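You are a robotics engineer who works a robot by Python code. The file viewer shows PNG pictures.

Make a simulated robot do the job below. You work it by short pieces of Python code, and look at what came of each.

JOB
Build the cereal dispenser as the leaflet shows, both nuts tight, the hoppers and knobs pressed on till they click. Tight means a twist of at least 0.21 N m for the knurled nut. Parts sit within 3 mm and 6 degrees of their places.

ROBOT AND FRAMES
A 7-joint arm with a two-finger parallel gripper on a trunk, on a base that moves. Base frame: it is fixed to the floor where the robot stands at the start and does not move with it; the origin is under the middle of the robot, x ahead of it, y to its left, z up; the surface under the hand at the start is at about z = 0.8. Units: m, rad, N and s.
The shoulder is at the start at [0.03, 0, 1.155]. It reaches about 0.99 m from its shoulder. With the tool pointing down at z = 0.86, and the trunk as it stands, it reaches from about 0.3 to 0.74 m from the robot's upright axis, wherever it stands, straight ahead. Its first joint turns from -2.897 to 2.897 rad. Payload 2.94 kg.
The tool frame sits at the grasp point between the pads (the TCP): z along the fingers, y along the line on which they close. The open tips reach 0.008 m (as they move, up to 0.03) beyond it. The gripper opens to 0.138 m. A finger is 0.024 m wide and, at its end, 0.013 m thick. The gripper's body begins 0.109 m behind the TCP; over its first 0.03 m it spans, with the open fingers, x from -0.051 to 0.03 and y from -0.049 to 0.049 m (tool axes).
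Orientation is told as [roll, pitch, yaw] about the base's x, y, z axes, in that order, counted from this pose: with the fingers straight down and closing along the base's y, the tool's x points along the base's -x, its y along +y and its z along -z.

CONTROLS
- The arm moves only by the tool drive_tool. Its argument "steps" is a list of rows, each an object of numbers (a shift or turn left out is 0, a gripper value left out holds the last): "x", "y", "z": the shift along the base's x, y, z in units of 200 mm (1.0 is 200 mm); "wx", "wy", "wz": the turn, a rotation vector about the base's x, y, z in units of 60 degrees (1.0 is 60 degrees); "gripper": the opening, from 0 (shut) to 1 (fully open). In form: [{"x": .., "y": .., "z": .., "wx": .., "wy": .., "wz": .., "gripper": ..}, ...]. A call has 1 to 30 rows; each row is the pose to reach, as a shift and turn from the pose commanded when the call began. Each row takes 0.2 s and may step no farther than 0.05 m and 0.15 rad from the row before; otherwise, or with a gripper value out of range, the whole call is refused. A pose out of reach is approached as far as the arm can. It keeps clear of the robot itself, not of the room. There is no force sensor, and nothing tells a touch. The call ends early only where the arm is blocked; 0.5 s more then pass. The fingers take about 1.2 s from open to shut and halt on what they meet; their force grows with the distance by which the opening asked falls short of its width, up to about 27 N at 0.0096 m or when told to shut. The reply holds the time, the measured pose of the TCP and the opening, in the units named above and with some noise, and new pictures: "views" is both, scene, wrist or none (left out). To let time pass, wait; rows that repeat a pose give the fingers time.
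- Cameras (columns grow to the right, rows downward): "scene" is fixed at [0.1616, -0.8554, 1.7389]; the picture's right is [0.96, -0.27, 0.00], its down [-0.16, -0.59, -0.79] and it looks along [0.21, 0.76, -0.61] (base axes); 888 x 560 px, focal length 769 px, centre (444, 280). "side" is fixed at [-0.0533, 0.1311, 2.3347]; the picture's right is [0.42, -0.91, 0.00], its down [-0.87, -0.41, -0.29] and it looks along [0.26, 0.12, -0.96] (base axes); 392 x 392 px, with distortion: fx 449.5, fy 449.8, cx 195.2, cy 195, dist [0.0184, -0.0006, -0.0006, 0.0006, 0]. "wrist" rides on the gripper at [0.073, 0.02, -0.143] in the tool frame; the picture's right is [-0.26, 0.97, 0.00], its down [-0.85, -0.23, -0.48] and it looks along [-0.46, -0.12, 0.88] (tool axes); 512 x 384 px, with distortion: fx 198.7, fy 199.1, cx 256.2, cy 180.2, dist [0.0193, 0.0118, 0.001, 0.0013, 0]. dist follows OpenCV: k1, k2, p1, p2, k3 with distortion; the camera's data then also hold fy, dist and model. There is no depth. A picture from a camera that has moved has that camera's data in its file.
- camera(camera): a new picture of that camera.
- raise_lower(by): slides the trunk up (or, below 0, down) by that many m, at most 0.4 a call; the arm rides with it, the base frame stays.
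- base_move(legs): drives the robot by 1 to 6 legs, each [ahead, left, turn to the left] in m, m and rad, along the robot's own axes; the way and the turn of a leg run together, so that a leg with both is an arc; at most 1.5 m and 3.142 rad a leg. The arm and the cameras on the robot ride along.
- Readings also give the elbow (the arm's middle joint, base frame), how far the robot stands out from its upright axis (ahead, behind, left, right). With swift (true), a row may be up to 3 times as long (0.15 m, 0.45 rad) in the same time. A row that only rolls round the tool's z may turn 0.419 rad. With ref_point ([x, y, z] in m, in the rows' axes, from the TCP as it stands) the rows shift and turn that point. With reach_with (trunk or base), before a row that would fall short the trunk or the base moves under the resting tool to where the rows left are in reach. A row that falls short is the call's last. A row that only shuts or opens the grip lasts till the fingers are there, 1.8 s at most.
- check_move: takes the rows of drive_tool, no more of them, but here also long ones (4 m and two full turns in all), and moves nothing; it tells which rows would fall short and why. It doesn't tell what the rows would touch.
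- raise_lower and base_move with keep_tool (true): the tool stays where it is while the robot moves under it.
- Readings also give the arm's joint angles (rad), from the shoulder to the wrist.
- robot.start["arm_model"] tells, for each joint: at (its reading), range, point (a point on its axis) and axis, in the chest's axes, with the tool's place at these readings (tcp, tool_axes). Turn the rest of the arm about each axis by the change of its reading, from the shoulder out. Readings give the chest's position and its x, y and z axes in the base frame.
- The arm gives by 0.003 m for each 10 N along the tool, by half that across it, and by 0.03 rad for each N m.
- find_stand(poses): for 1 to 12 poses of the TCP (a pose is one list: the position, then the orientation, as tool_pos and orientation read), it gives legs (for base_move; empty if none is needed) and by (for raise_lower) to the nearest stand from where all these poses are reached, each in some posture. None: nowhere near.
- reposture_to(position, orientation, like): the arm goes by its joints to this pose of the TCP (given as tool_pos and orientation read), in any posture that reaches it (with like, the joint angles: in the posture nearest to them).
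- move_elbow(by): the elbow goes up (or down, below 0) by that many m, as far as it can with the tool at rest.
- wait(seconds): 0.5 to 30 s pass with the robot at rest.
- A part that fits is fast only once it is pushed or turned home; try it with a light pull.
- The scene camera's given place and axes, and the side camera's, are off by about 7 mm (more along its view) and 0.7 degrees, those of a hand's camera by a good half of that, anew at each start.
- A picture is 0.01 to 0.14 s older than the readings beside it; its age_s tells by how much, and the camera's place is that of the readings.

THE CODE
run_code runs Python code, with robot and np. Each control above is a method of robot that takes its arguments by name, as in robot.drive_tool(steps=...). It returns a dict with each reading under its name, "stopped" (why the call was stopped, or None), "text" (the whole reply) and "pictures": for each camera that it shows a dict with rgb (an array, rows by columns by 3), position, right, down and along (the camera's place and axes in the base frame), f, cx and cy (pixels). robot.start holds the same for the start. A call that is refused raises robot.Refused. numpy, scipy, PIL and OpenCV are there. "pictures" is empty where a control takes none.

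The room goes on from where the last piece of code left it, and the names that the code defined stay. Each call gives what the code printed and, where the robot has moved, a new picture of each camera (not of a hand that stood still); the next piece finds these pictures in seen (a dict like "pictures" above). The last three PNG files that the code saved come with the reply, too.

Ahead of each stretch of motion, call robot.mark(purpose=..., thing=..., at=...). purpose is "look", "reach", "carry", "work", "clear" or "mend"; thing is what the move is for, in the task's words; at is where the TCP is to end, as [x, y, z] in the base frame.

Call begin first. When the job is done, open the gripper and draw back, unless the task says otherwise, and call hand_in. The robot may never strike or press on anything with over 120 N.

Request:
begin()

```text
The code runs in /workdir/runs/start0.
time_s: 0.0
tool_pos: [0.3474, 0.258, 1.1219]
orientation: [0.0, 0.0, 0.0]
grip_width: 0.138
joint angles: [-0.927, 0.122, -0.264, 1.883, 0.035, 1.141, 0.651]
elbow: [0.083, 0.0544, 1.5074]
trunk travel left (down, up): [-0.375, 0.079]
robot x, y, heading: [-0.0008, -0.0, -0.001]
stands out: [0.398, 0.283, 0.351, 0.283]
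chest position: [0.0, 0.0002, 1.1534]
chest axes: [[1.0, 0.0, 0.0], [0.0, 1.0, 0.0], [0.0, 0.0, 1.0]]
at 0 s; pictures: scene, wrist, side
```

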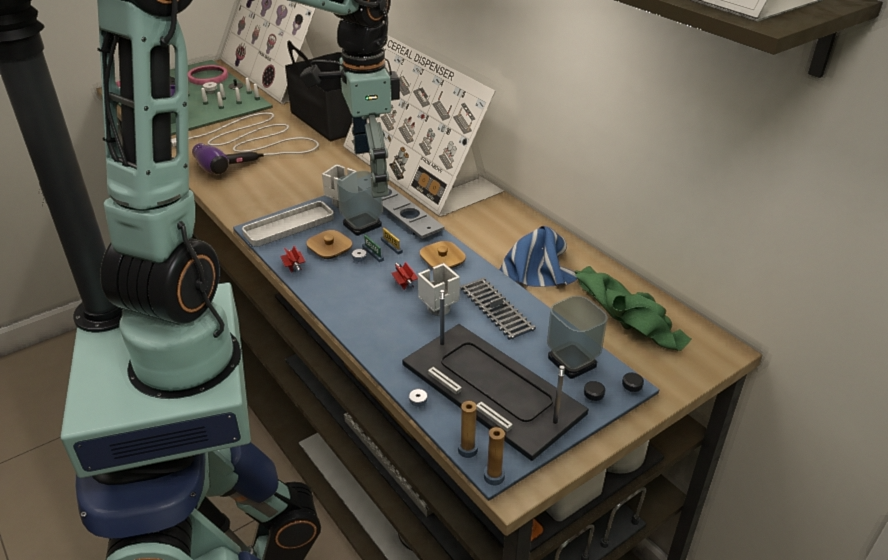

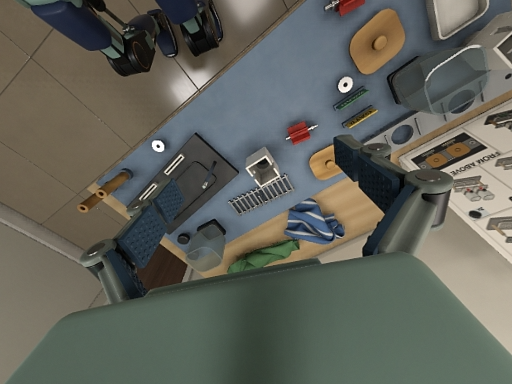

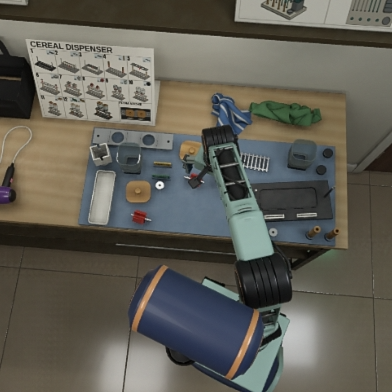

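```python
import cv2, os
from PIL import Image
print(os.getcwd())
st=robot.start
print(st.keys())
print(st['text'])
for k,v in st['pictures'].items():
    print(k,{a:(b if a!='rgb' else b.shape) for a,b in v.items()})
print(st['arm_model'])
def crop(img,box,s,name):
    im=Image.fromarray(img).crop(box); im=im.resize((int(im.width*s),int(im.height*s)),Image.LANCZOS); im.save(name)
P=st['pictures']
crop(P['scene']['rgb'],(330,20,520,230),5,'a.png')
crop(P['scene']['rgb'],(220,150,680,510),3,'b.png')
crop(P['side']['rgb'],(10,30,180,130),8,'c.png')
```

```text
/workdir/runs/start0
dict_keys(['stopped', 'text', 'time_s', 'tool_pos', 'orientation', 'grip_width', 'joint angles', 'elbow', 'trunk travel left (down, up)', 'robot x, y, heading', 'stands out', 'chest position', 'chest axes', 'pictures', 'arm_model'])
time_s: 0.0
tool_pos: [0.3474, 0.258, 1.1219]
orientation: [0.0, 0.0, 0.0]
grip_width: 0.138
joint angles: [-0.927, 0.122, -0.264, 1.883, 0.035, 1.141, 0.651]
elbow: [0.083, 0.0544, 1.5074]
trunk travel left (down, up): [-0.375, 0.079]
robot x, y, heading: [-0.0008, -0.0, -0.001]
stands out: [0.398, 0.283, 0.351, 0.283]
chest position: [0.0, 0.0002, 1.1534]
chest axes: [[1.0, 0.0, 0.0], [0.0, 1.0, 0.0], [0.0, 0.0, 1.0]]
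scene {'position': array([ 0.1616, -0.8554,  1.7389]), 'right': array([ 0.9627, -0.2705,  0.    ]), 'down': array([-0.1647, -0.5862, -0.7933]), 'along': array([ 0.2146,  0.7637, -0.6089]), 'f': 769.3, 'cx': 444.0, 'cy': 280.0, 'age_s': 0.078, 'rgb': (560, 888, 3)}
wrist {'position': array([0.2745, 0.2786, 1.2633]), 'right': array([0.2607, 0.9654, 0.0012]), 'down': array([ 0.8485, -0.2298,  0.4766]), 'along': array([ 0.4603, -0.1232, -0.8791]), 'f': 198.7, 'cx': 256.2, 'cy': 180.2, 'fy': 199.1, 'dist': array([0.0193, 0.0118, 0.001 , 0.0013, 0.    ]), 'model': 'radial', 'age_s': 0.046, 'rgb': (384, 512, 3)}
side {'position': array([-0.0533,  0.1311,  2.3347]), 'right': array([ 0.4247, -0.9053,  0.    ]), 'down': array([-0.8671, -0.4068, -0.2875]), 'along': array([ 0.2603,  0.1221, -0.9578]), 'f': 449.5, 'cx': 195.2, 'cy': 195.0, 'fy': 449.8, 'dist': array([ 0.0184, -0.0006, -0.0006,  0.0006,  0.    ]), 'model': 'radial', 'age_s': 0.099, 'rgb': (392, 392, 3)}
{'at': [-0.92729, 0.12217, -0.26407, 1.88321, 0.03508, 1.14075, 0.65031], 'range': [[-2.86234, 2.86234], [-1.46608, 2.05949], [-2.56563, 2.56563], [0.03491, 2.56563], [-2.86234, 2.86234], [-2.00713, 2.00713], [-3.00197, 3.00197]], 'point': [[0.03, 0.0, -0.14], [0.03, 0.0, 0.0], [0.0379, 0.0105, 0.1072], [0.0831, 0.0559, 0.3533], [0.1748, 0.1272, 0.3377], [0.3469, 0.2582, 0.2384], [0.3469, 0.2582, 0.1684]], 'axis': [[0.0, 0.0, -1.0], [-0.8, 0.6, 0.0], [0.0731, 0.0975, 0.9926], [-0.6168, 0.7865, -0.0318], [0.7233, 0.5504, -0.417], [-0.6055, 0.7958, 0.0001], [-0.0001, 0.0001, -1.0]], 'slides': [False, False, False, False, False, False, False], 'tcp': [0.3469, 0.2582, -0.0336], 'tool_axes': [[-1.0, -0.0001, 0.0001], [-0.0001, 1.0, 0.0001], [-0.0001, 0.0001, -1.0]]}
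at 0 s; pictures: a.png, b.png, c.png
```

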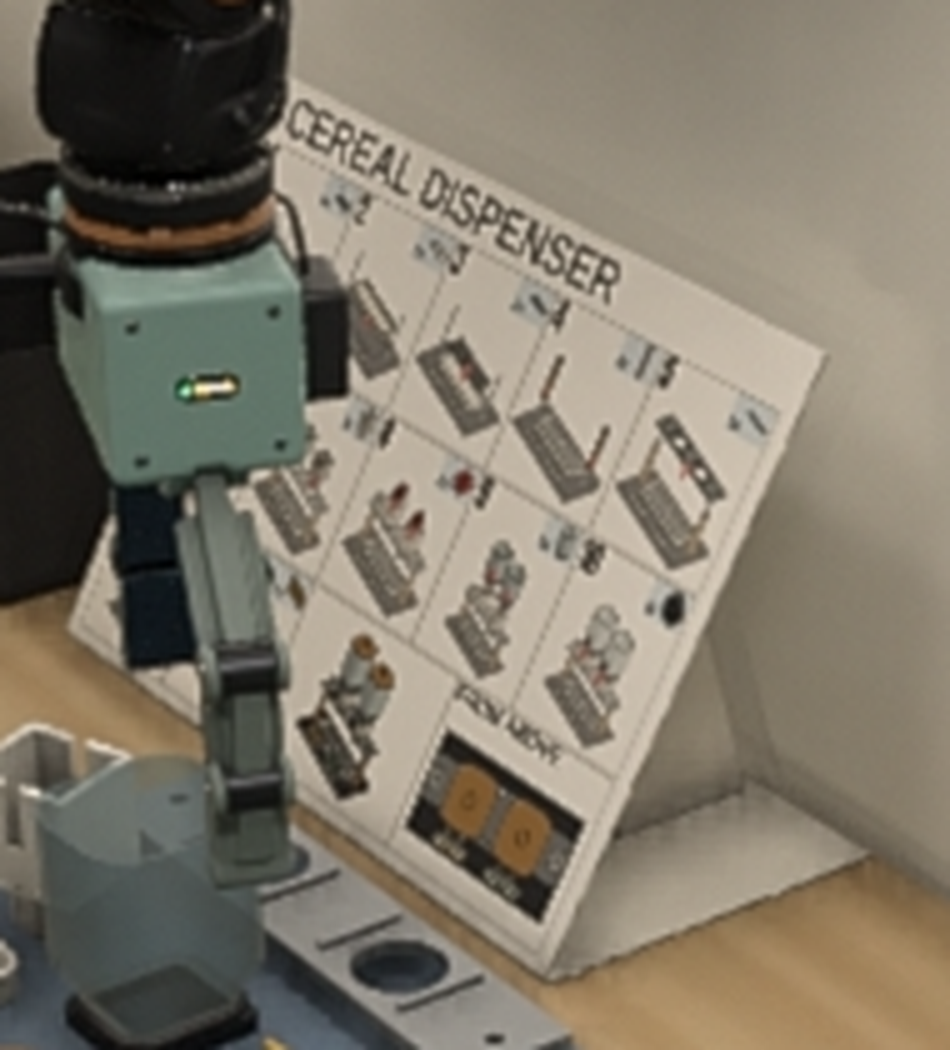

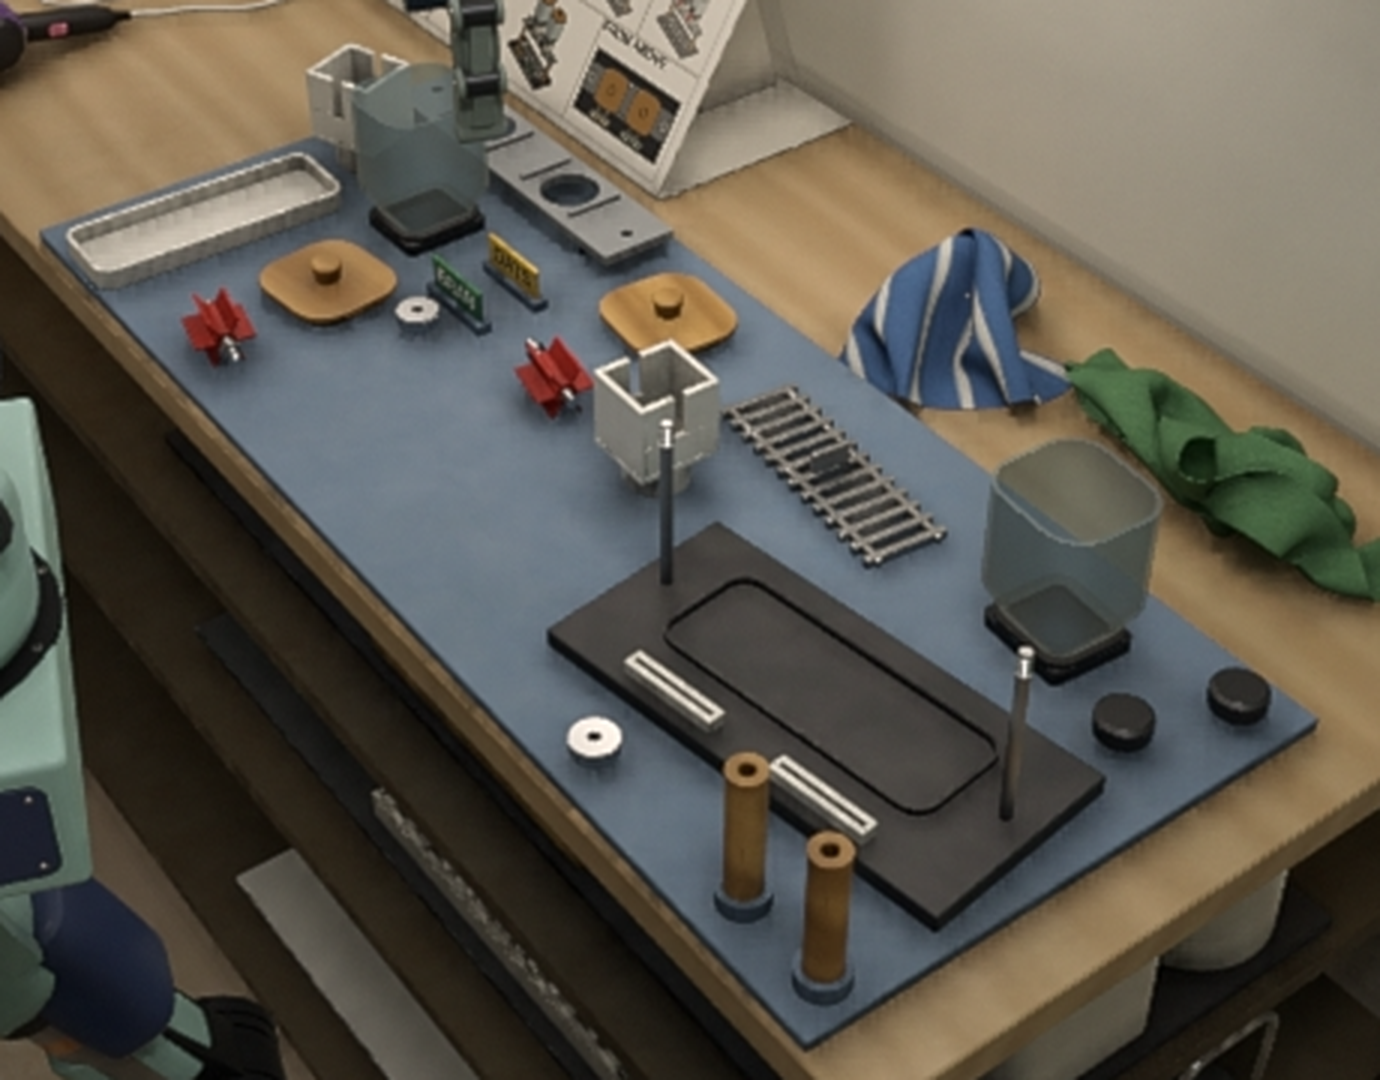

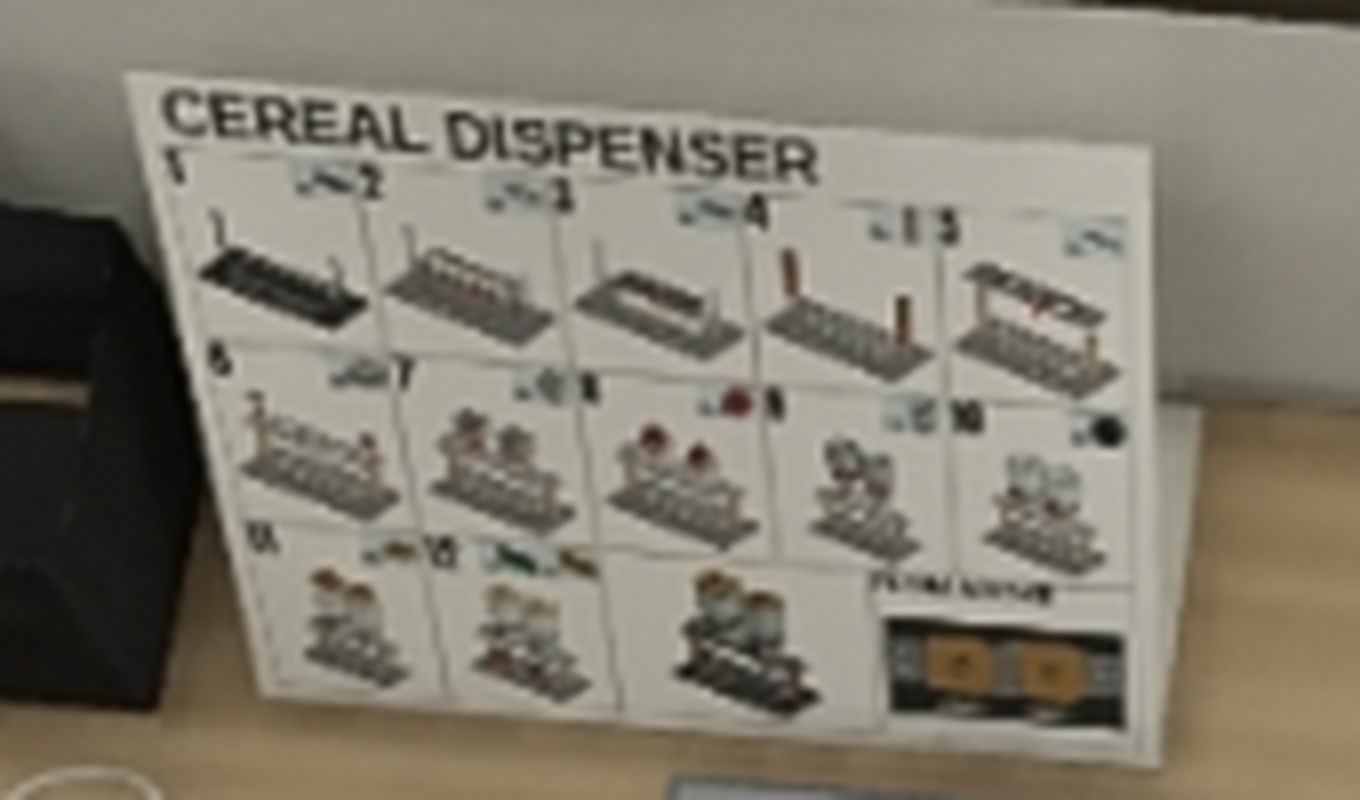

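```python
from scipy.spatial.transform import Rotation as Rot
from PIL import ImageDraw
np.set_printoptions(precision=4,suppress=True,linewidth=160)
def camR(c): return np.array([c['right'],c['down'],c['along']],float)
def camK(c): return np.array([[c['f'],0,c['cx']],[0,c.get('fy',c['f']),c['cy']],[0,0,1.]])
def camD(c): return np.array(c.get('dist',np.zeros(5)),float)
def proj(c,P):
    P=np.asarray(P,float); sh=P.shape[:-1]; Q=(P.reshape(-1,3)-c['position'])@camR(c).T
    x=Q[:,0]/Q[:,2]; y=Q[:,1]/Q[:,2]; k1,k2,p1,p2,k3=camD(c); r2=x*x+y*y
    f=1+k1*r2+k2*r2**2+k3*r2**3
    xd=x*f+2*p1*x*y+p2*(r2+2*x*x); yd=y*f+p1*(r2+2*y*y)+2*p2*x*y
    K=camK(c); uv=np.stack([K[0,0]*xd+K[0,2],K[1,1]*yd+K[1,2]],-1); uv[Q[:,2]<=0.005]=-1e4
    return uv.reshape(sh+(2,))
def ray(c,uv):
    n=cv2.undistortPointsIter(np.array(uv,float).reshape(-1,1,2),camK(c),camD(c),None,None,(cv2.TERM_CRITERIA_COUNT|cv2.TERM_CRITERIA_EPS,50,1e-9)).reshape(-1,2)
    d=np.c_[n,np.ones(len(n))]@camR(c); d/=np.linalg.norm(d,axis=1,keepdims=True)
    return d[0] if np.ndim(uv)==1 else d
def onz(c,uv,z):
    d=ray(c,uv); t=(z-c['position'][2])/d[...,2]
    return c['position']+d*np.asarray(t)[...,None]
def tri(*obs):
    A=np.zeros((3,3));b=np.zeros(3)
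    for c,uv in obs:
        d=ray(c,uv);M=np.eye(3)-np.outer(d,d);A+=M;b+=M@c['position']
    p=np.linalg.solve(A,b)
    return p,[np.round(proj(c,p)-np.array(uv),1) for c,uv in obs]
def avg(name,n=8):
    L=[robot.camera(camera=name)['pictures'][name] for i in range(n)]
    c=dict(L[-1]); c['rgb']=np.mean([l['rgb'].astype(float) for l in L],0).round().astype(np.uint8)
    for k in ['position','right','down','along']: c[k]=np.mean([l[k] for l in L],0)
    return c
def ortho(c,z,xr,yr,res=0.001,name=None,grid=0.05):
    # image: up=+x, right=-y
    xs=np.arange(xr[1],xr[0],-res); ys=np.arange(yr[1],yr[0],-res)
    X,Y=np.meshgrid(xs,ys,indexing='ij'); uv=proj(c,np.stack([X,Y,np.full_like(X,z)],-1)).astype(np.float32)
    im=cv2.remap(c['rgb'],uv[...,0],uv[...,1],cv2.INTER_CUBIC)
    I=Image.fromarray(im)
    if grid:
        d=ImageDraw.Draw(I)
        for x in np.arange(np.ceil(xr[0]/grid)*grid,xr[1],grid):
            for y in np.arange(np.ceil(yr[0]/grid)*grid,yr[1],grid):
                u=(yr[1]-y)/res;v=(xr[1]-x)/res; d.line([u-3,v,u+3,v],fill=(255,255,0));d.line([u,v-3,u,v+3],fill=(255,255,0))
            d.text((2,(xr[1]-x)/res-5),'%.3f'%x,fill=(255,0,255))
        for y in np.arange(np.ceil(yr[0]/grid)*grid,yr[1],grid): d.text(((yr[1]-y)/res-12,2),'%.3f'%y,fill=(255,0,255))
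    if name: I.save(name)
    return I
S0=avg('scene');D0=avg('side');W0=avg('wrist')
print(robot.camera(camera='scene')['text'])
ortho(S0,0.803,(0.1,0.85),(-0.5,0.85),0.001,'a.png')
ortho(D0,0.803,(0.1,0.85),(-0.5,0.85),0.001,'b.png')
ortho(W0,0.803,(0.1,0.85),(-0.5,0.85),0.001,'c.png')
```

```text
taken
at 0 s; pictures: a.png, b.png, c.png
```

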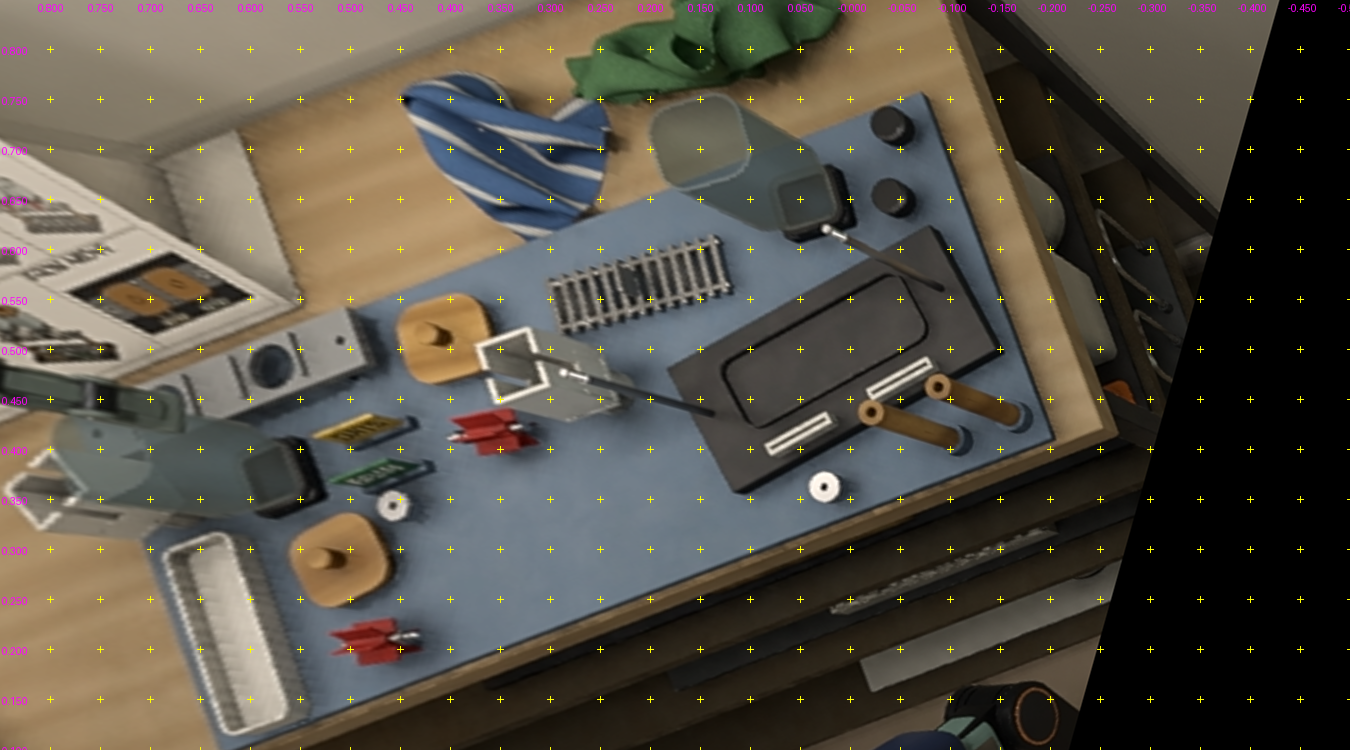

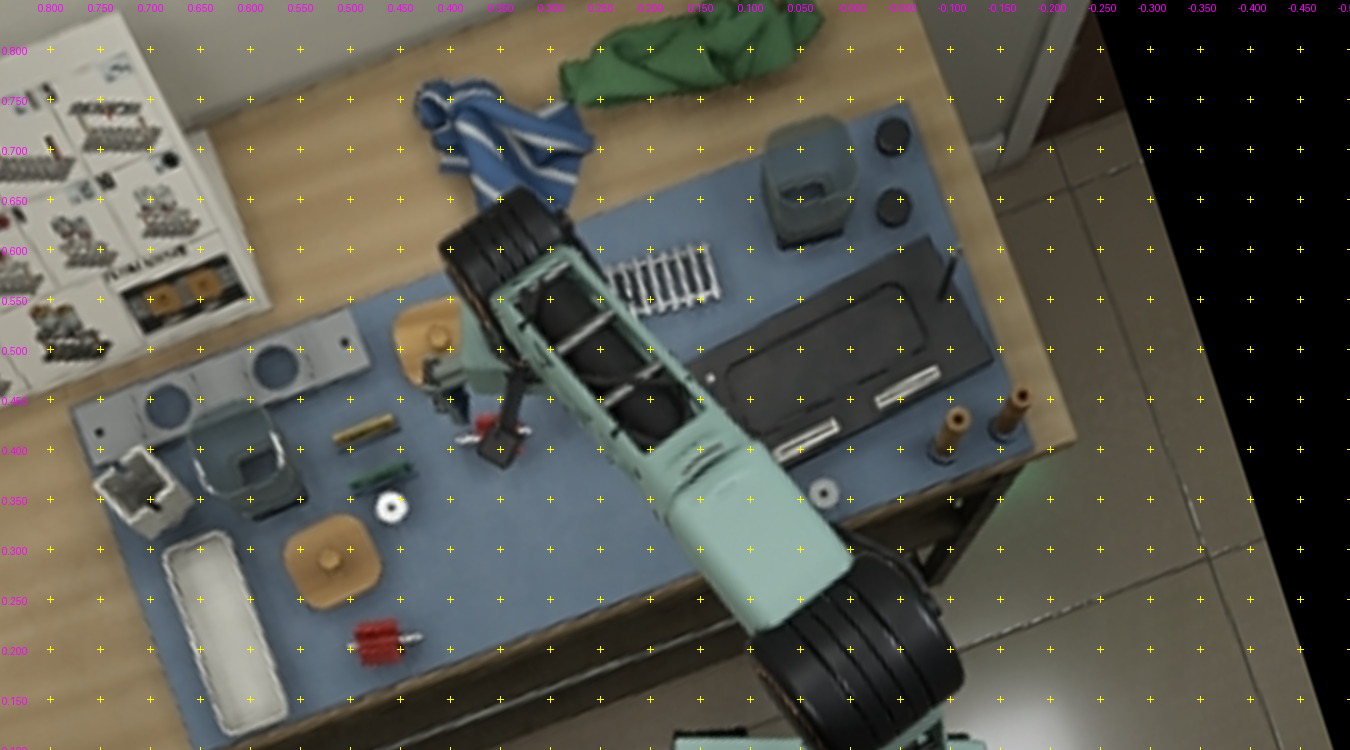

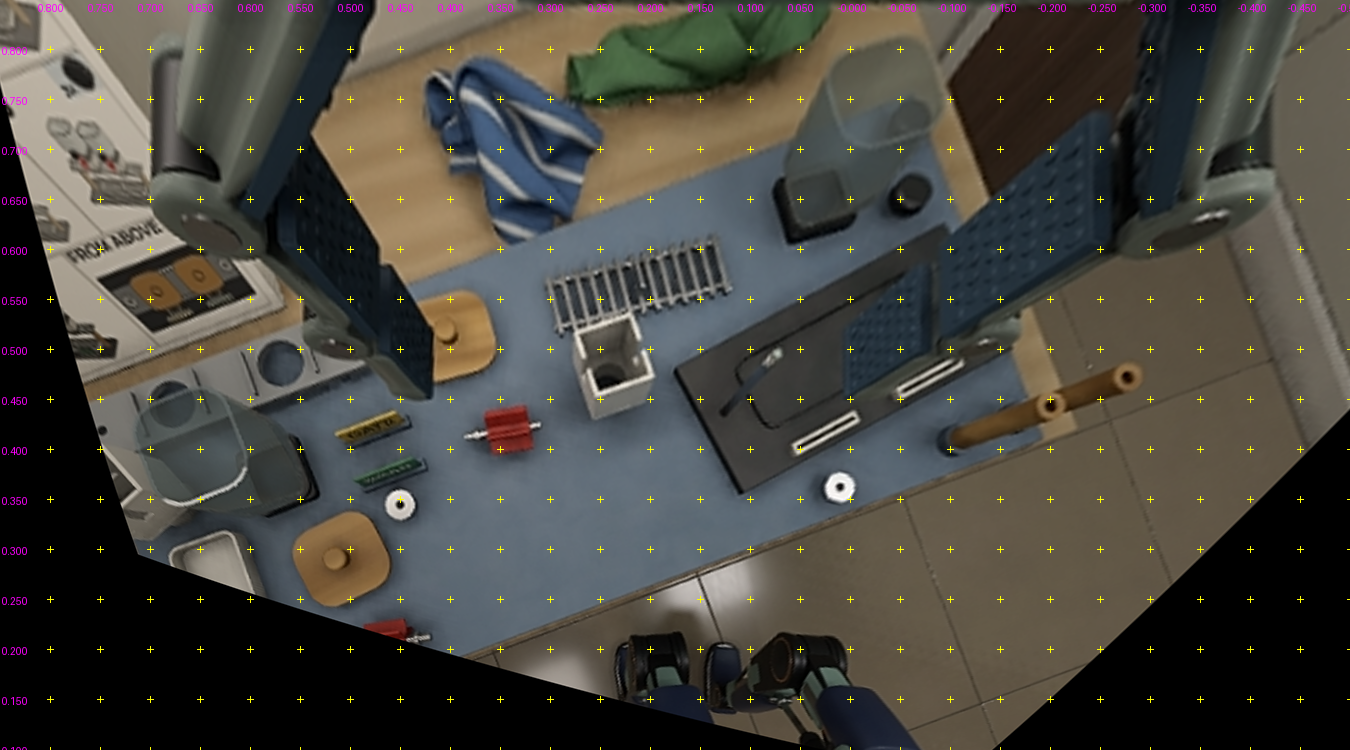

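```python
TR,e=tri((S0,(495.6,90.4)),(D0,(154,48.3)));print(TR,e)
BR,e=tri((S0,(440,215.6)),(D0,(155.3,125.6)));print(BR,e)
BL,e=tri((S0,(343.6,146)),(D0,(42.8,116.9)));print(BL,e)
TL=TR+BL-BR; print(TL,proj(D0,TL))
def planeview(c,O,ex,ey,w,h,name=None):
    a,b=np.meshgrid(np.linspace(-.02,1.02,w),np.linspace(-.02,1.02,h))
    uv=proj(c,O+a[...,None]*ex+b[...,None]*ey).astype(np.float32)
    im=cv2.remap(c['rgb'],uv[...,0],uv[...,1],cv2.INTER_LANCZOS4)
    if name: Image.fromarray(im).save(name)
    return im
print(np.linalg.norm(TR-TL),np.linalg.norm(BL-TL))
planeview(S0,TL,TR-TL,BL-TL,1300,950,'a.png')
planeview(W0,TL,TR-TL,BL-TL,1300,950,'b.png')
crop(D0['rgb'],(100,200,392,392),4,'c.png')
```

```text
[0.6966 0.6334 1.0474] [array([ 0., -0.]), array([-0.,  0.])]
[0.5546 0.5824 0.7804] [array([-0.6,  0.3]), array([ 0.2, -0.4])]
[0.4031 0.9865 0.7771] [array([ 0.4, -0.2]), array([-0.1,  0.3])]
[0.5451 1.0376 1.0441] [24.9959 39.5679]
0.43160568969379437 0.30671496684068483
at 0 s; pictures: a.png, b.png, c.png
```

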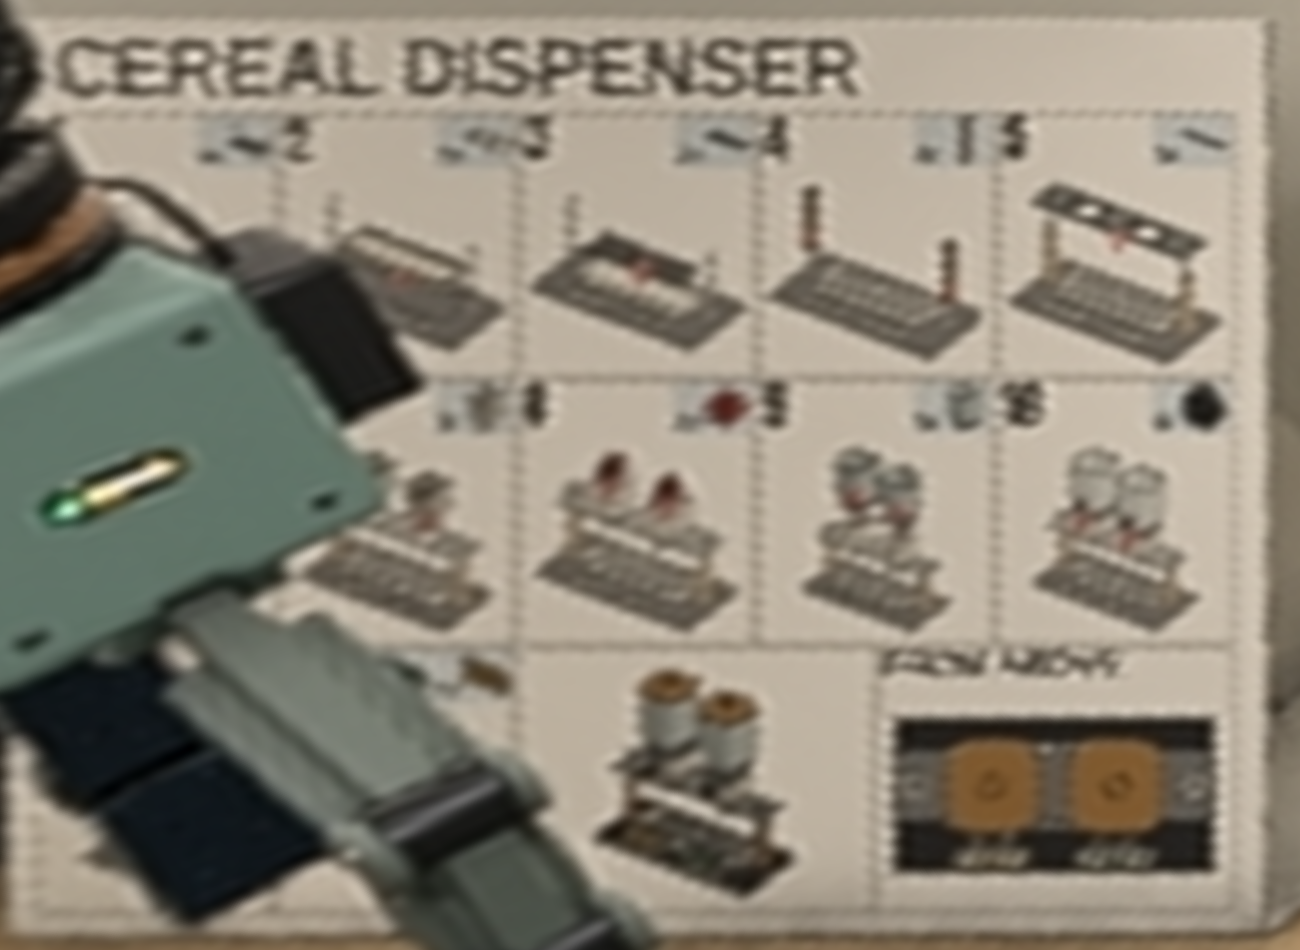

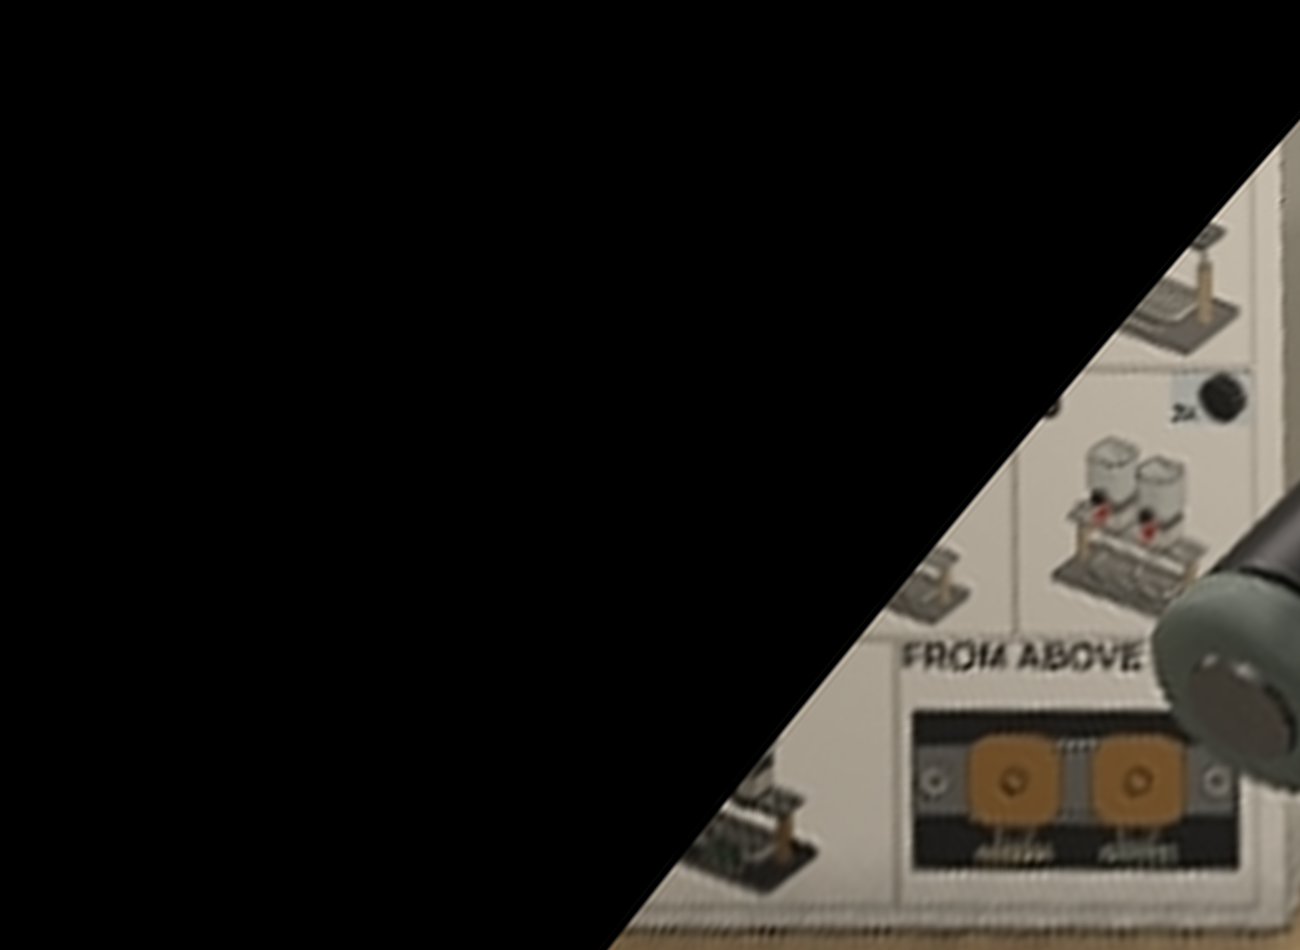

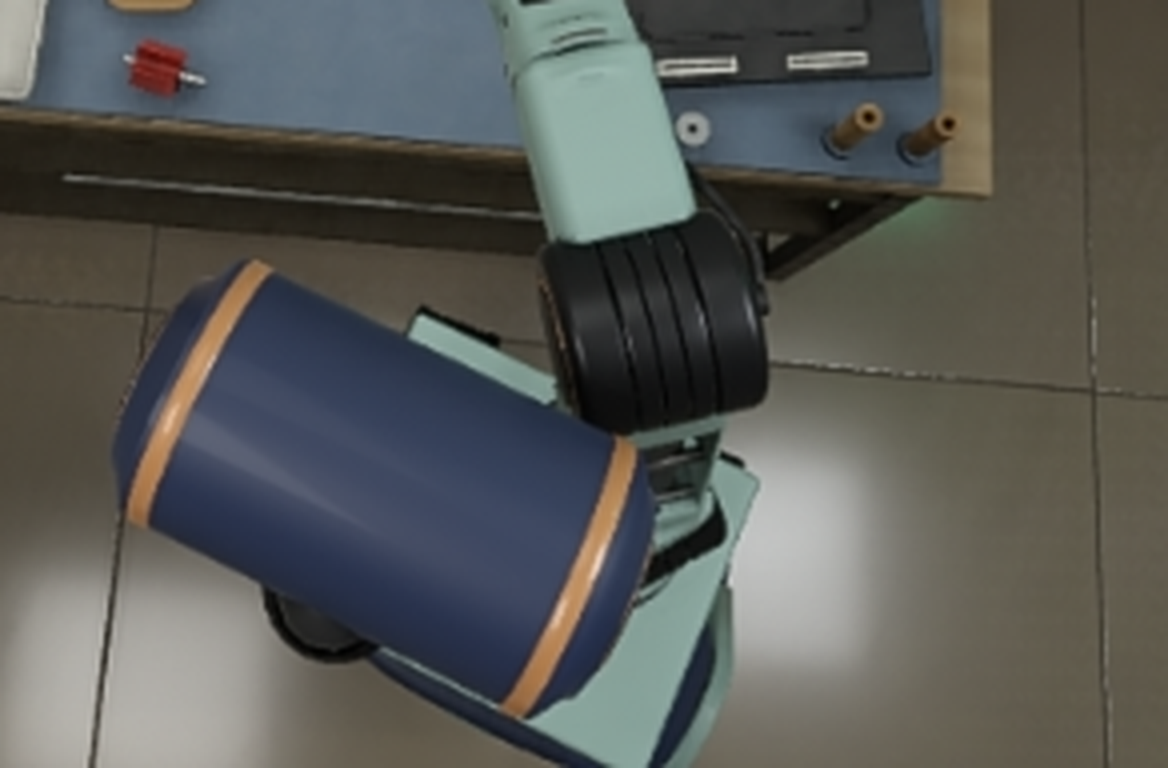

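```python
R0=np.diag([-1.,1,-1])
def Rt(rpy): return Rot.from_euler('xyz',rpy).as_matrix()@R0
def rpyof(R): return Rot.from_matrix(R@R0.T).as_euler('xyz')
d2r=np.deg2rad
def Rz(a): return Rot.from_euler('z',a,degrees=True).as_matrix()
def Rtool(yaw,tilt=0,roll=0):
    # yaw deg; tilt>0: fingers lean forward (point away along the yaw heading)
    return Rz(yaw)@Rot.from_euler('y',-tilt,degrees=True).as_matrix()@Rot.from_euler('x',roll,degrees=True).as_matrix()@R0
poses=[[0.465,0.63,0.81,0,0,d2r(110)],[0.35,0.69,0.86,0,0,d2r(30)],[0.215,0.625,0.81,0,0,d2r(20)],[0.43,-0.165,0.87,0,0,d2r(20)],[0.64,0.035,0.88,0,0,d2r(20)],[0.72,-0.04,0.81]+list(rpyof(Rtool(0,30))),[0.49,0.015,1.13,0,0,d2r(27)]]
print(robot.find_stand(poses=poses)['text'])
print(robot.find_stand(poses=poses[:5]+[[0.72,-0.04,0.81,0,0,0]])['text'])
AM=st['arm_model']
def fk(q,chest=None,all=False):
    T=np.eye(4);pts=[]
    for i in range(7):
        a=np.array(AM['axis'][i]);a=a/np.linalg.norm(a);p=np.array(AM['point'][i])
        pts.append(T[:3,:3]@p+T[:3,3])
        Ri=Rot.from_rotvec(a*(q[i]-AM['at'][i])).as_matrix();Ti=np.eye(4);Ti[:3,:3]=Ri;Ti[:3,3]=p-Ri@p;T=T@Ti
    p=T[:3,:3]@np.array(AM['tcp'])+T[:3,3];R=T[:3,:3]@np.array(AM['tool_axes']).T
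    if chest is not None:
        p=chest[1]@p+chest[0];R=chest[1]@R;pts=[chest[1]@x+chest[0] for x in pts]
    return (p,R,pts) if all else (p,R)
p,R,pts=fk(np.zeros(7),all=True);print(p,R,np.array(pts))
r=robot.camera(camera='wrist');print(r.keys())
```

```text
legs: None
by: None
legs: None
by: None
[0.0299 0.     0.9821] [[ 1.      0.     -0.0001]
 [-0.      1.      0.    ]
 [ 0.0001 -0.      1.    ]] [[ 0.03    0.     -0.14  ]
 [ 0.03    0.      0.    ]
 [ 0.03   -0.      0.108 ]
 [ 0.0641 -0.      0.36  ]
 [ 0.0299 -0.      0.4721]
 [ 0.0299  0.      0.7101]
 [ 0.0299  0.      0.7801]]
dict_keys(['stopped', 'text', 'taken', 'pictures'])
at 0 s; pictures: scene, wrist, side
```

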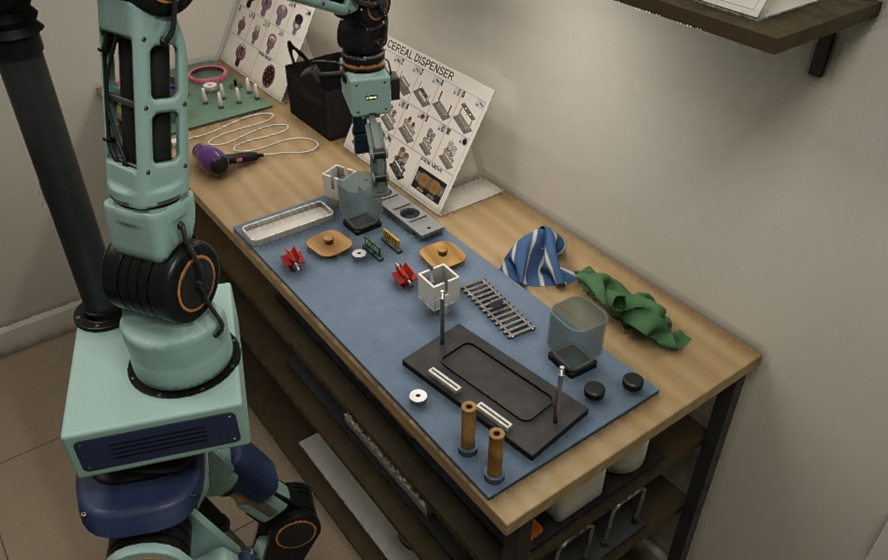

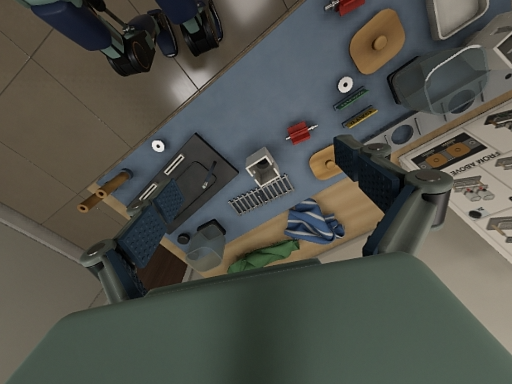

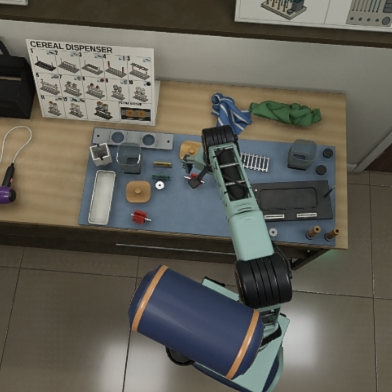

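```python
L=[robot.camera(camera='wrist')['pictures']['wrist'] for i in range(6)]
for l in L: print(repr(l['position'].tolist()),l['right'],l['along'],l['age_s'])
print(np.std([l['rgb'].astype(float) for l in L],0).mean())
print(robot.check_move(steps=[dict(x=0.5,y=1.0)])['text'])
print(fk(st['joint angles'],(np.array(st['chest position']),np.eye(3))))
```

```text
[0.2745, 0.2786, 1.2633] [0.2607 0.9654 0.0012] [ 0.4603 -0.1232 -0.8791] 0.046
[0.2745, 0.2786, 1.2633] [0.2607 0.9654 0.0012] [ 0.4603 -0.1232 -0.8791] 0.046
[0.2745, 0.2786, 1.2633] [0.2607 0.9654 0.0012] [ 0.4603 -0.1232 -0.8791] 0.046
[0.2745, 0.2786, 1.2633] [0.2607 0.9654 0.0012] [ 0.4603 -0.1232 -0.8791] 0.046
[0.2745, 0.2786, 1.2633] [0.2607 0.9654 0.0012] [ 0.4603 -0.1232 -0.8791] 0.046
[0.2745, 0.2786, 1.2633] [0.2607 0.9654 0.0012] [ 0.4603 -0.1232 -0.8791] 0.046
4.959362237732296
every row is in reach
(array([0.347 , 0.2583, 1.1199]), array([[-1.    ,  0.0008,  0.    ],
       [ 0.0008,  1.    ,  0.0002],
       [-0.    ,  0.0002, -1.    ]]))
at 0 s; pictures: scene, wrist, side
```

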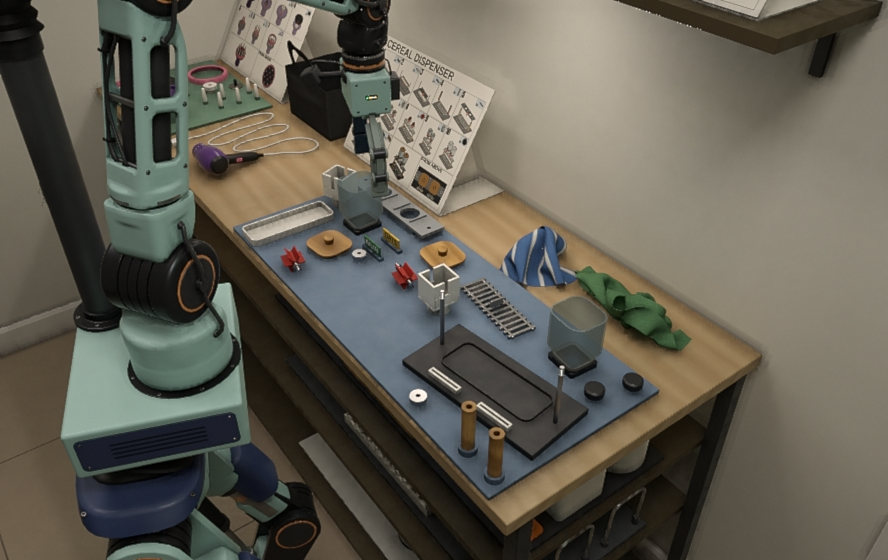

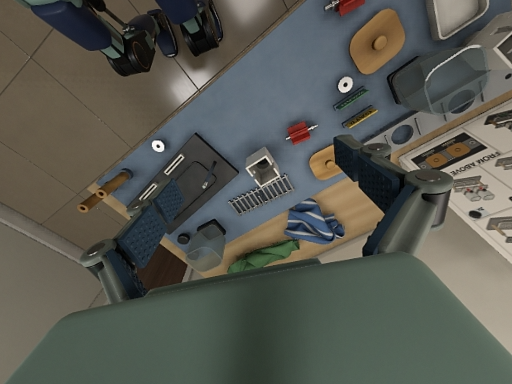

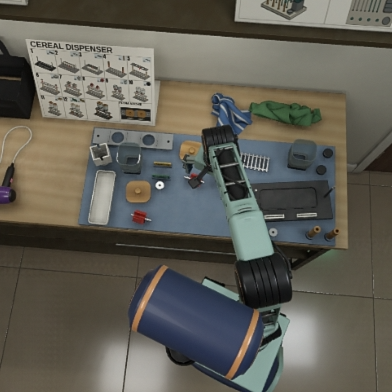

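```python
import pickle
W=st['pictures']['wrist']
Rc0=camR(W).T; U_,_,V_=np.linalg.svd(Rc0); Rc0=U_@V_
p0,Rt0=fk(AM['at'],(np.array(st['chest position']),np.eye(3)))
U_,_,V_=np.linalg.svd(Rt0); Rt0=U_@V_
MR=Rt0.T@Rc0; MP=Rt0.T@(W['position']-p0); print(MR.T,MP)
def orth(R):
    U,_,V=np.linalg.svd(R);return U@V
def toolof(c):
    R=orth(camR(c).T)@MR.T; return np.array(c['position'])-R@MP,R
LOG=[];PICS={}
def here():
    return toolof(robot.camera(camera='wrist')['pictures']['wrist'])
def snap(key,n=6,cams=('wrist','scene')):
    out={}
    for cm in cams:
        out[cm]=avg(cm,n)
    out['tool']=toolof(out['wrist']); out['grip']=G.get('width'); PICS[key]=out
    pickle.dump(out,open('pic_%s.pkl'%key,'wb'))
    return out
G=dict(p=p0.copy(),R=Rt0.copy(),g=1.0,width=0.138)
def ypr(R):
    a=Rot.from_matrix(R@R0.T).as_euler('ZYX',degrees=True); return np.array([a[0],-a[1],a[2]])
def report(r):
    p,R=here(); G['width']=r.get('grip_width'); G['q']=r.get('joint angles'); G['last']=r
    LOG.append((r['time_s'],p,R,r['tool_pos'],r['orientation'],r['joint angles'],r['chest position'],r['chest axes'],G['p'].copy(),G['R'].copy()))
    e=Rot.from_matrix(R@G['R'].T).as_rotvec()
    print('t',r['time_s'],'stop',r['stopped'],'| p',p,'ypr',ypr(R).round(2),'| err mm',((p-G['p'])*1000).round(1),'deg',np.rad2deg(e).round(2),'| w',r['grip_width'],'| q',r['joint angles'],'chest z',r['chest position'][2])
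    return p,R
def plan(wps,v=0.2,w=0.6,acc=0.5,blend=0.04,vend=None):
    """wps: list of dict(p,R,g,v,b). rounded polyline, trapezoid speed. returns list of (p,R,g) rows"""
    K=[dict(p=G['p'],R=G['R'],g=G['g'])]
    for k in wps:
        k=dict(k); k['p']=np.array(k.get('p',K[-1]['p']),float); k.setdefault('R',K[-1]['R']); k.setdefault('g',K[-1]['g']); K.append(k)
    n=len(K)-1; rv=[Rot.from_matrix(K[i+1]['R']@K[i]['R'].T).as_rotvec() for i in range(n)]
    for i in range(n):
        if 'rv' in K[i+1]: rv[i]=np.array(K[i+1]['rv'])
    Ls=[max(np.linalg.norm(K[i+1]['p']-K[i]['p']),np.linalg.norm(rv[i])*v/w,1e-5) for i in range(n)]
    S=np.r_[0,np.cumsum(Ls)]
    B=[0]+[min(K[i].get('b',blend),Ls[i-1]*(0.5 if i>1 else 0.9),Ls[i]*(0.5 if i<n-1 else 0.9)) for i in range(1,n)]+[0]
    def frac(s):
        f=np.clip((s-S[:-1])/np.array(Ls),0,1)
        for i in range(1,n):
            b=B[i]
            if b>0 and abs(s-S[i])<b:
                t=(s-S[i]+b)/(2*b); f[i-1]=1-(1-t)**2*b/Ls[i-1]; f[i]=t*t*b/Ls[i]
        return f
    def pose(s):
        f=frac(s);p=K[0]['p'].copy();R=K[0]['R'];g=K[0]['g']
        for i in range(n):
            p=p+f[i]*(K[i+1]['p']-K[i]['p']);R=Rot.from_rotvec(f[i]*rv[i]).as_matrix()@R;g+=f[i]*(K[i+1]['g']-K[i]['g'])
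        return p,R,float(np.clip(g,0,1))
    N=600;ss=np.linspace(0,S[-1],N+1);ds=ss[1]
    vm=np.array([K[min(np.searchsorted(S,s,'right'),n)].get('v',v) for s in ss]);vm[0]=0.02;vm[-1]=0.01
    for i in range(1,N+1): vm[i]=min(vm[i],np.sqrt(vm[i-1]**2+2*acc*ds))
    for i in range(N-1,-1,-1): vm[i]=min(vm[i],np.sqrt(vm[i+1]**2+2*acc*0.7*ds))
    T=np.r_[0,np.cumsum(2*ds/(vm[1:]+vm[:-1]))];m=max(1,int(np.ceil(T[-1]/0.2-1e-6)))
    return [pose(np.interp(T[-1]*(j+1)/m,T,ss)) for j in range(m)]
def torows(P,grip=True):
    rows=[]
    for p,R,g in P:
        d=(p-G['p'])/0.2;wv=Rot.from_matrix(R@G['R'].T).as_rotvec()/(np.pi/3)
        rows.append(dict(x=float(d[0]),y=float(d[1]),z=float(d[2]),wx=float(wv[0]),wy=float(wv[1]),wz=float(wv[2]),gripper=float(g)))
    return rows
def run(P,**kw):
    while P:
        k=30 if len(P)<=30 else int(np.ceil(len(P)/np.ceil(len(P)/30)))
        part,P=P[:k],P[k:]
        r=robot.drive_tool(steps=torows(part),**kw)
        G['p'],G['R'],G['g']=part[-1][0].copy(),part[-1][1].copy(),part[-1][2]
        if r['stopped']:
            report(r);print(r['text']);G['p'],G['R']=here();return r
    report(r);return r
def go(*wps,check=False,**kw):
    P=plan(list(wps),**kw)
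    if check:
        k=max(1,int(np.ceil(len(P)/30)));print(len(P),'rows:',robot.check_move(steps=torows(P[::-1][::k][::-1]))['text']);return P
    return run(P)
def grip(wd):
    return run([(G['p'],G['R'],float(np.clip(wd/0.138,0,1)))])
def gw(wd): return wd/0.138
def mark(purpose,thing,at): robot.mark(purpose=purpose,thing=thing,at=[round(float(a),4) for a in at])
PICS['start']=dict(wrist=W0,scene=S0,side=D0,tool=toolof(W0),grip=0.138)
mark('reach','drip tray (stand from which all parts are in reach)',[0.289,0.413,1.12])
r=robot.base_move(legs=[[-0.058,0.1545,0]])
print(r['text'])
G['p'],G['R']=here();report(r)
s=snap('stand',cams=('wrist','scene','side'))
```

```text
[[-0.2608  0.9654 -0.0012]
 [-0.8485 -0.2298 -0.4767]
 [-0.4604 -0.1234  0.8791]] [ 0.0724  0.0202 -0.1435]
time_s: 2.1
tool_pos: [0.2877, 0.4099, 1.1207]
orientation: [0.0, 0.0, 0.0]
grip_width: 0.138
joint angles: [-0.927, 0.122, -0.264, 1.883, 0.035, 1.141, 0.651]
elbow: [0.0251, 0.2089, 1.5119]
trunk travel left (down, up): [-0.375, 0.079]
robot x, y, heading: [-0.06, 0.1557, 0.002]
stands out: [0.398, 0.283, 0.351, 0.283]
chest position: [-0.0587, 0.1526, 1.1546]
chest axes: [[1.0, 0.0, -0.0002], [0.0, 1.0, 0.0002], [0.0002, -0.0002, 1.0]]
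t 2.1 stop None | p [0.2888 0.4094 1.1196] ypr [-0.05 -0.15 -0.07] | err mm [0. 0. 0.] deg [0. 0. 0.] | w 0.138 | q [-0.927, 0.122, -0.264, 1.883, 0.035, 1.141, 0.651] chest z 1.1546
at 2 s; pictures: scene, wrist, side
```

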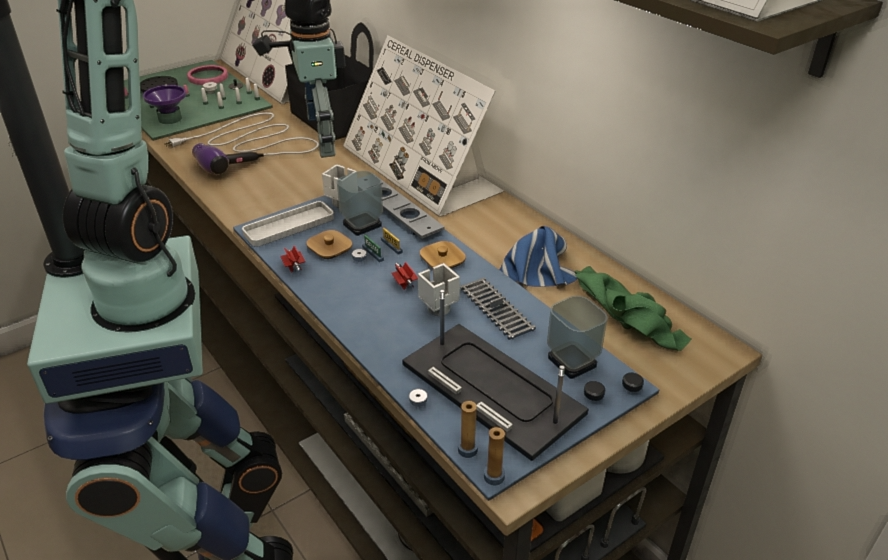

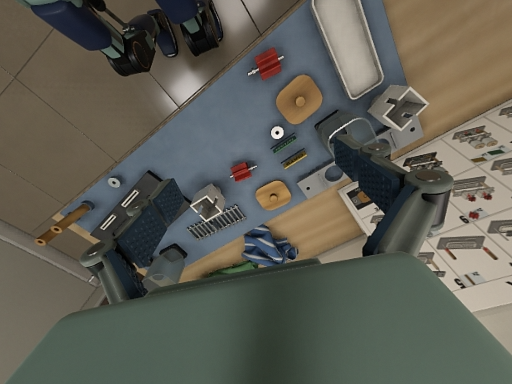

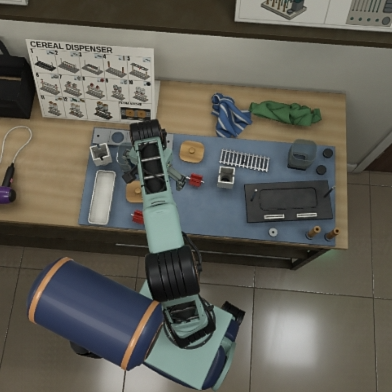

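```python
s=PICS['stand']
planeview(s['wrist'],TL,TR-TL,BL-TL,1300,950,'a.png')
planeview(s['scene'],TL,TR-TL,BL-TL,1300,950,'b.png')
crop(s['wrist']['rgb'],(170,0,450,240),5,'c.png')
```

```text
at 2 s; pictures: a.png, b.png, c.png
```

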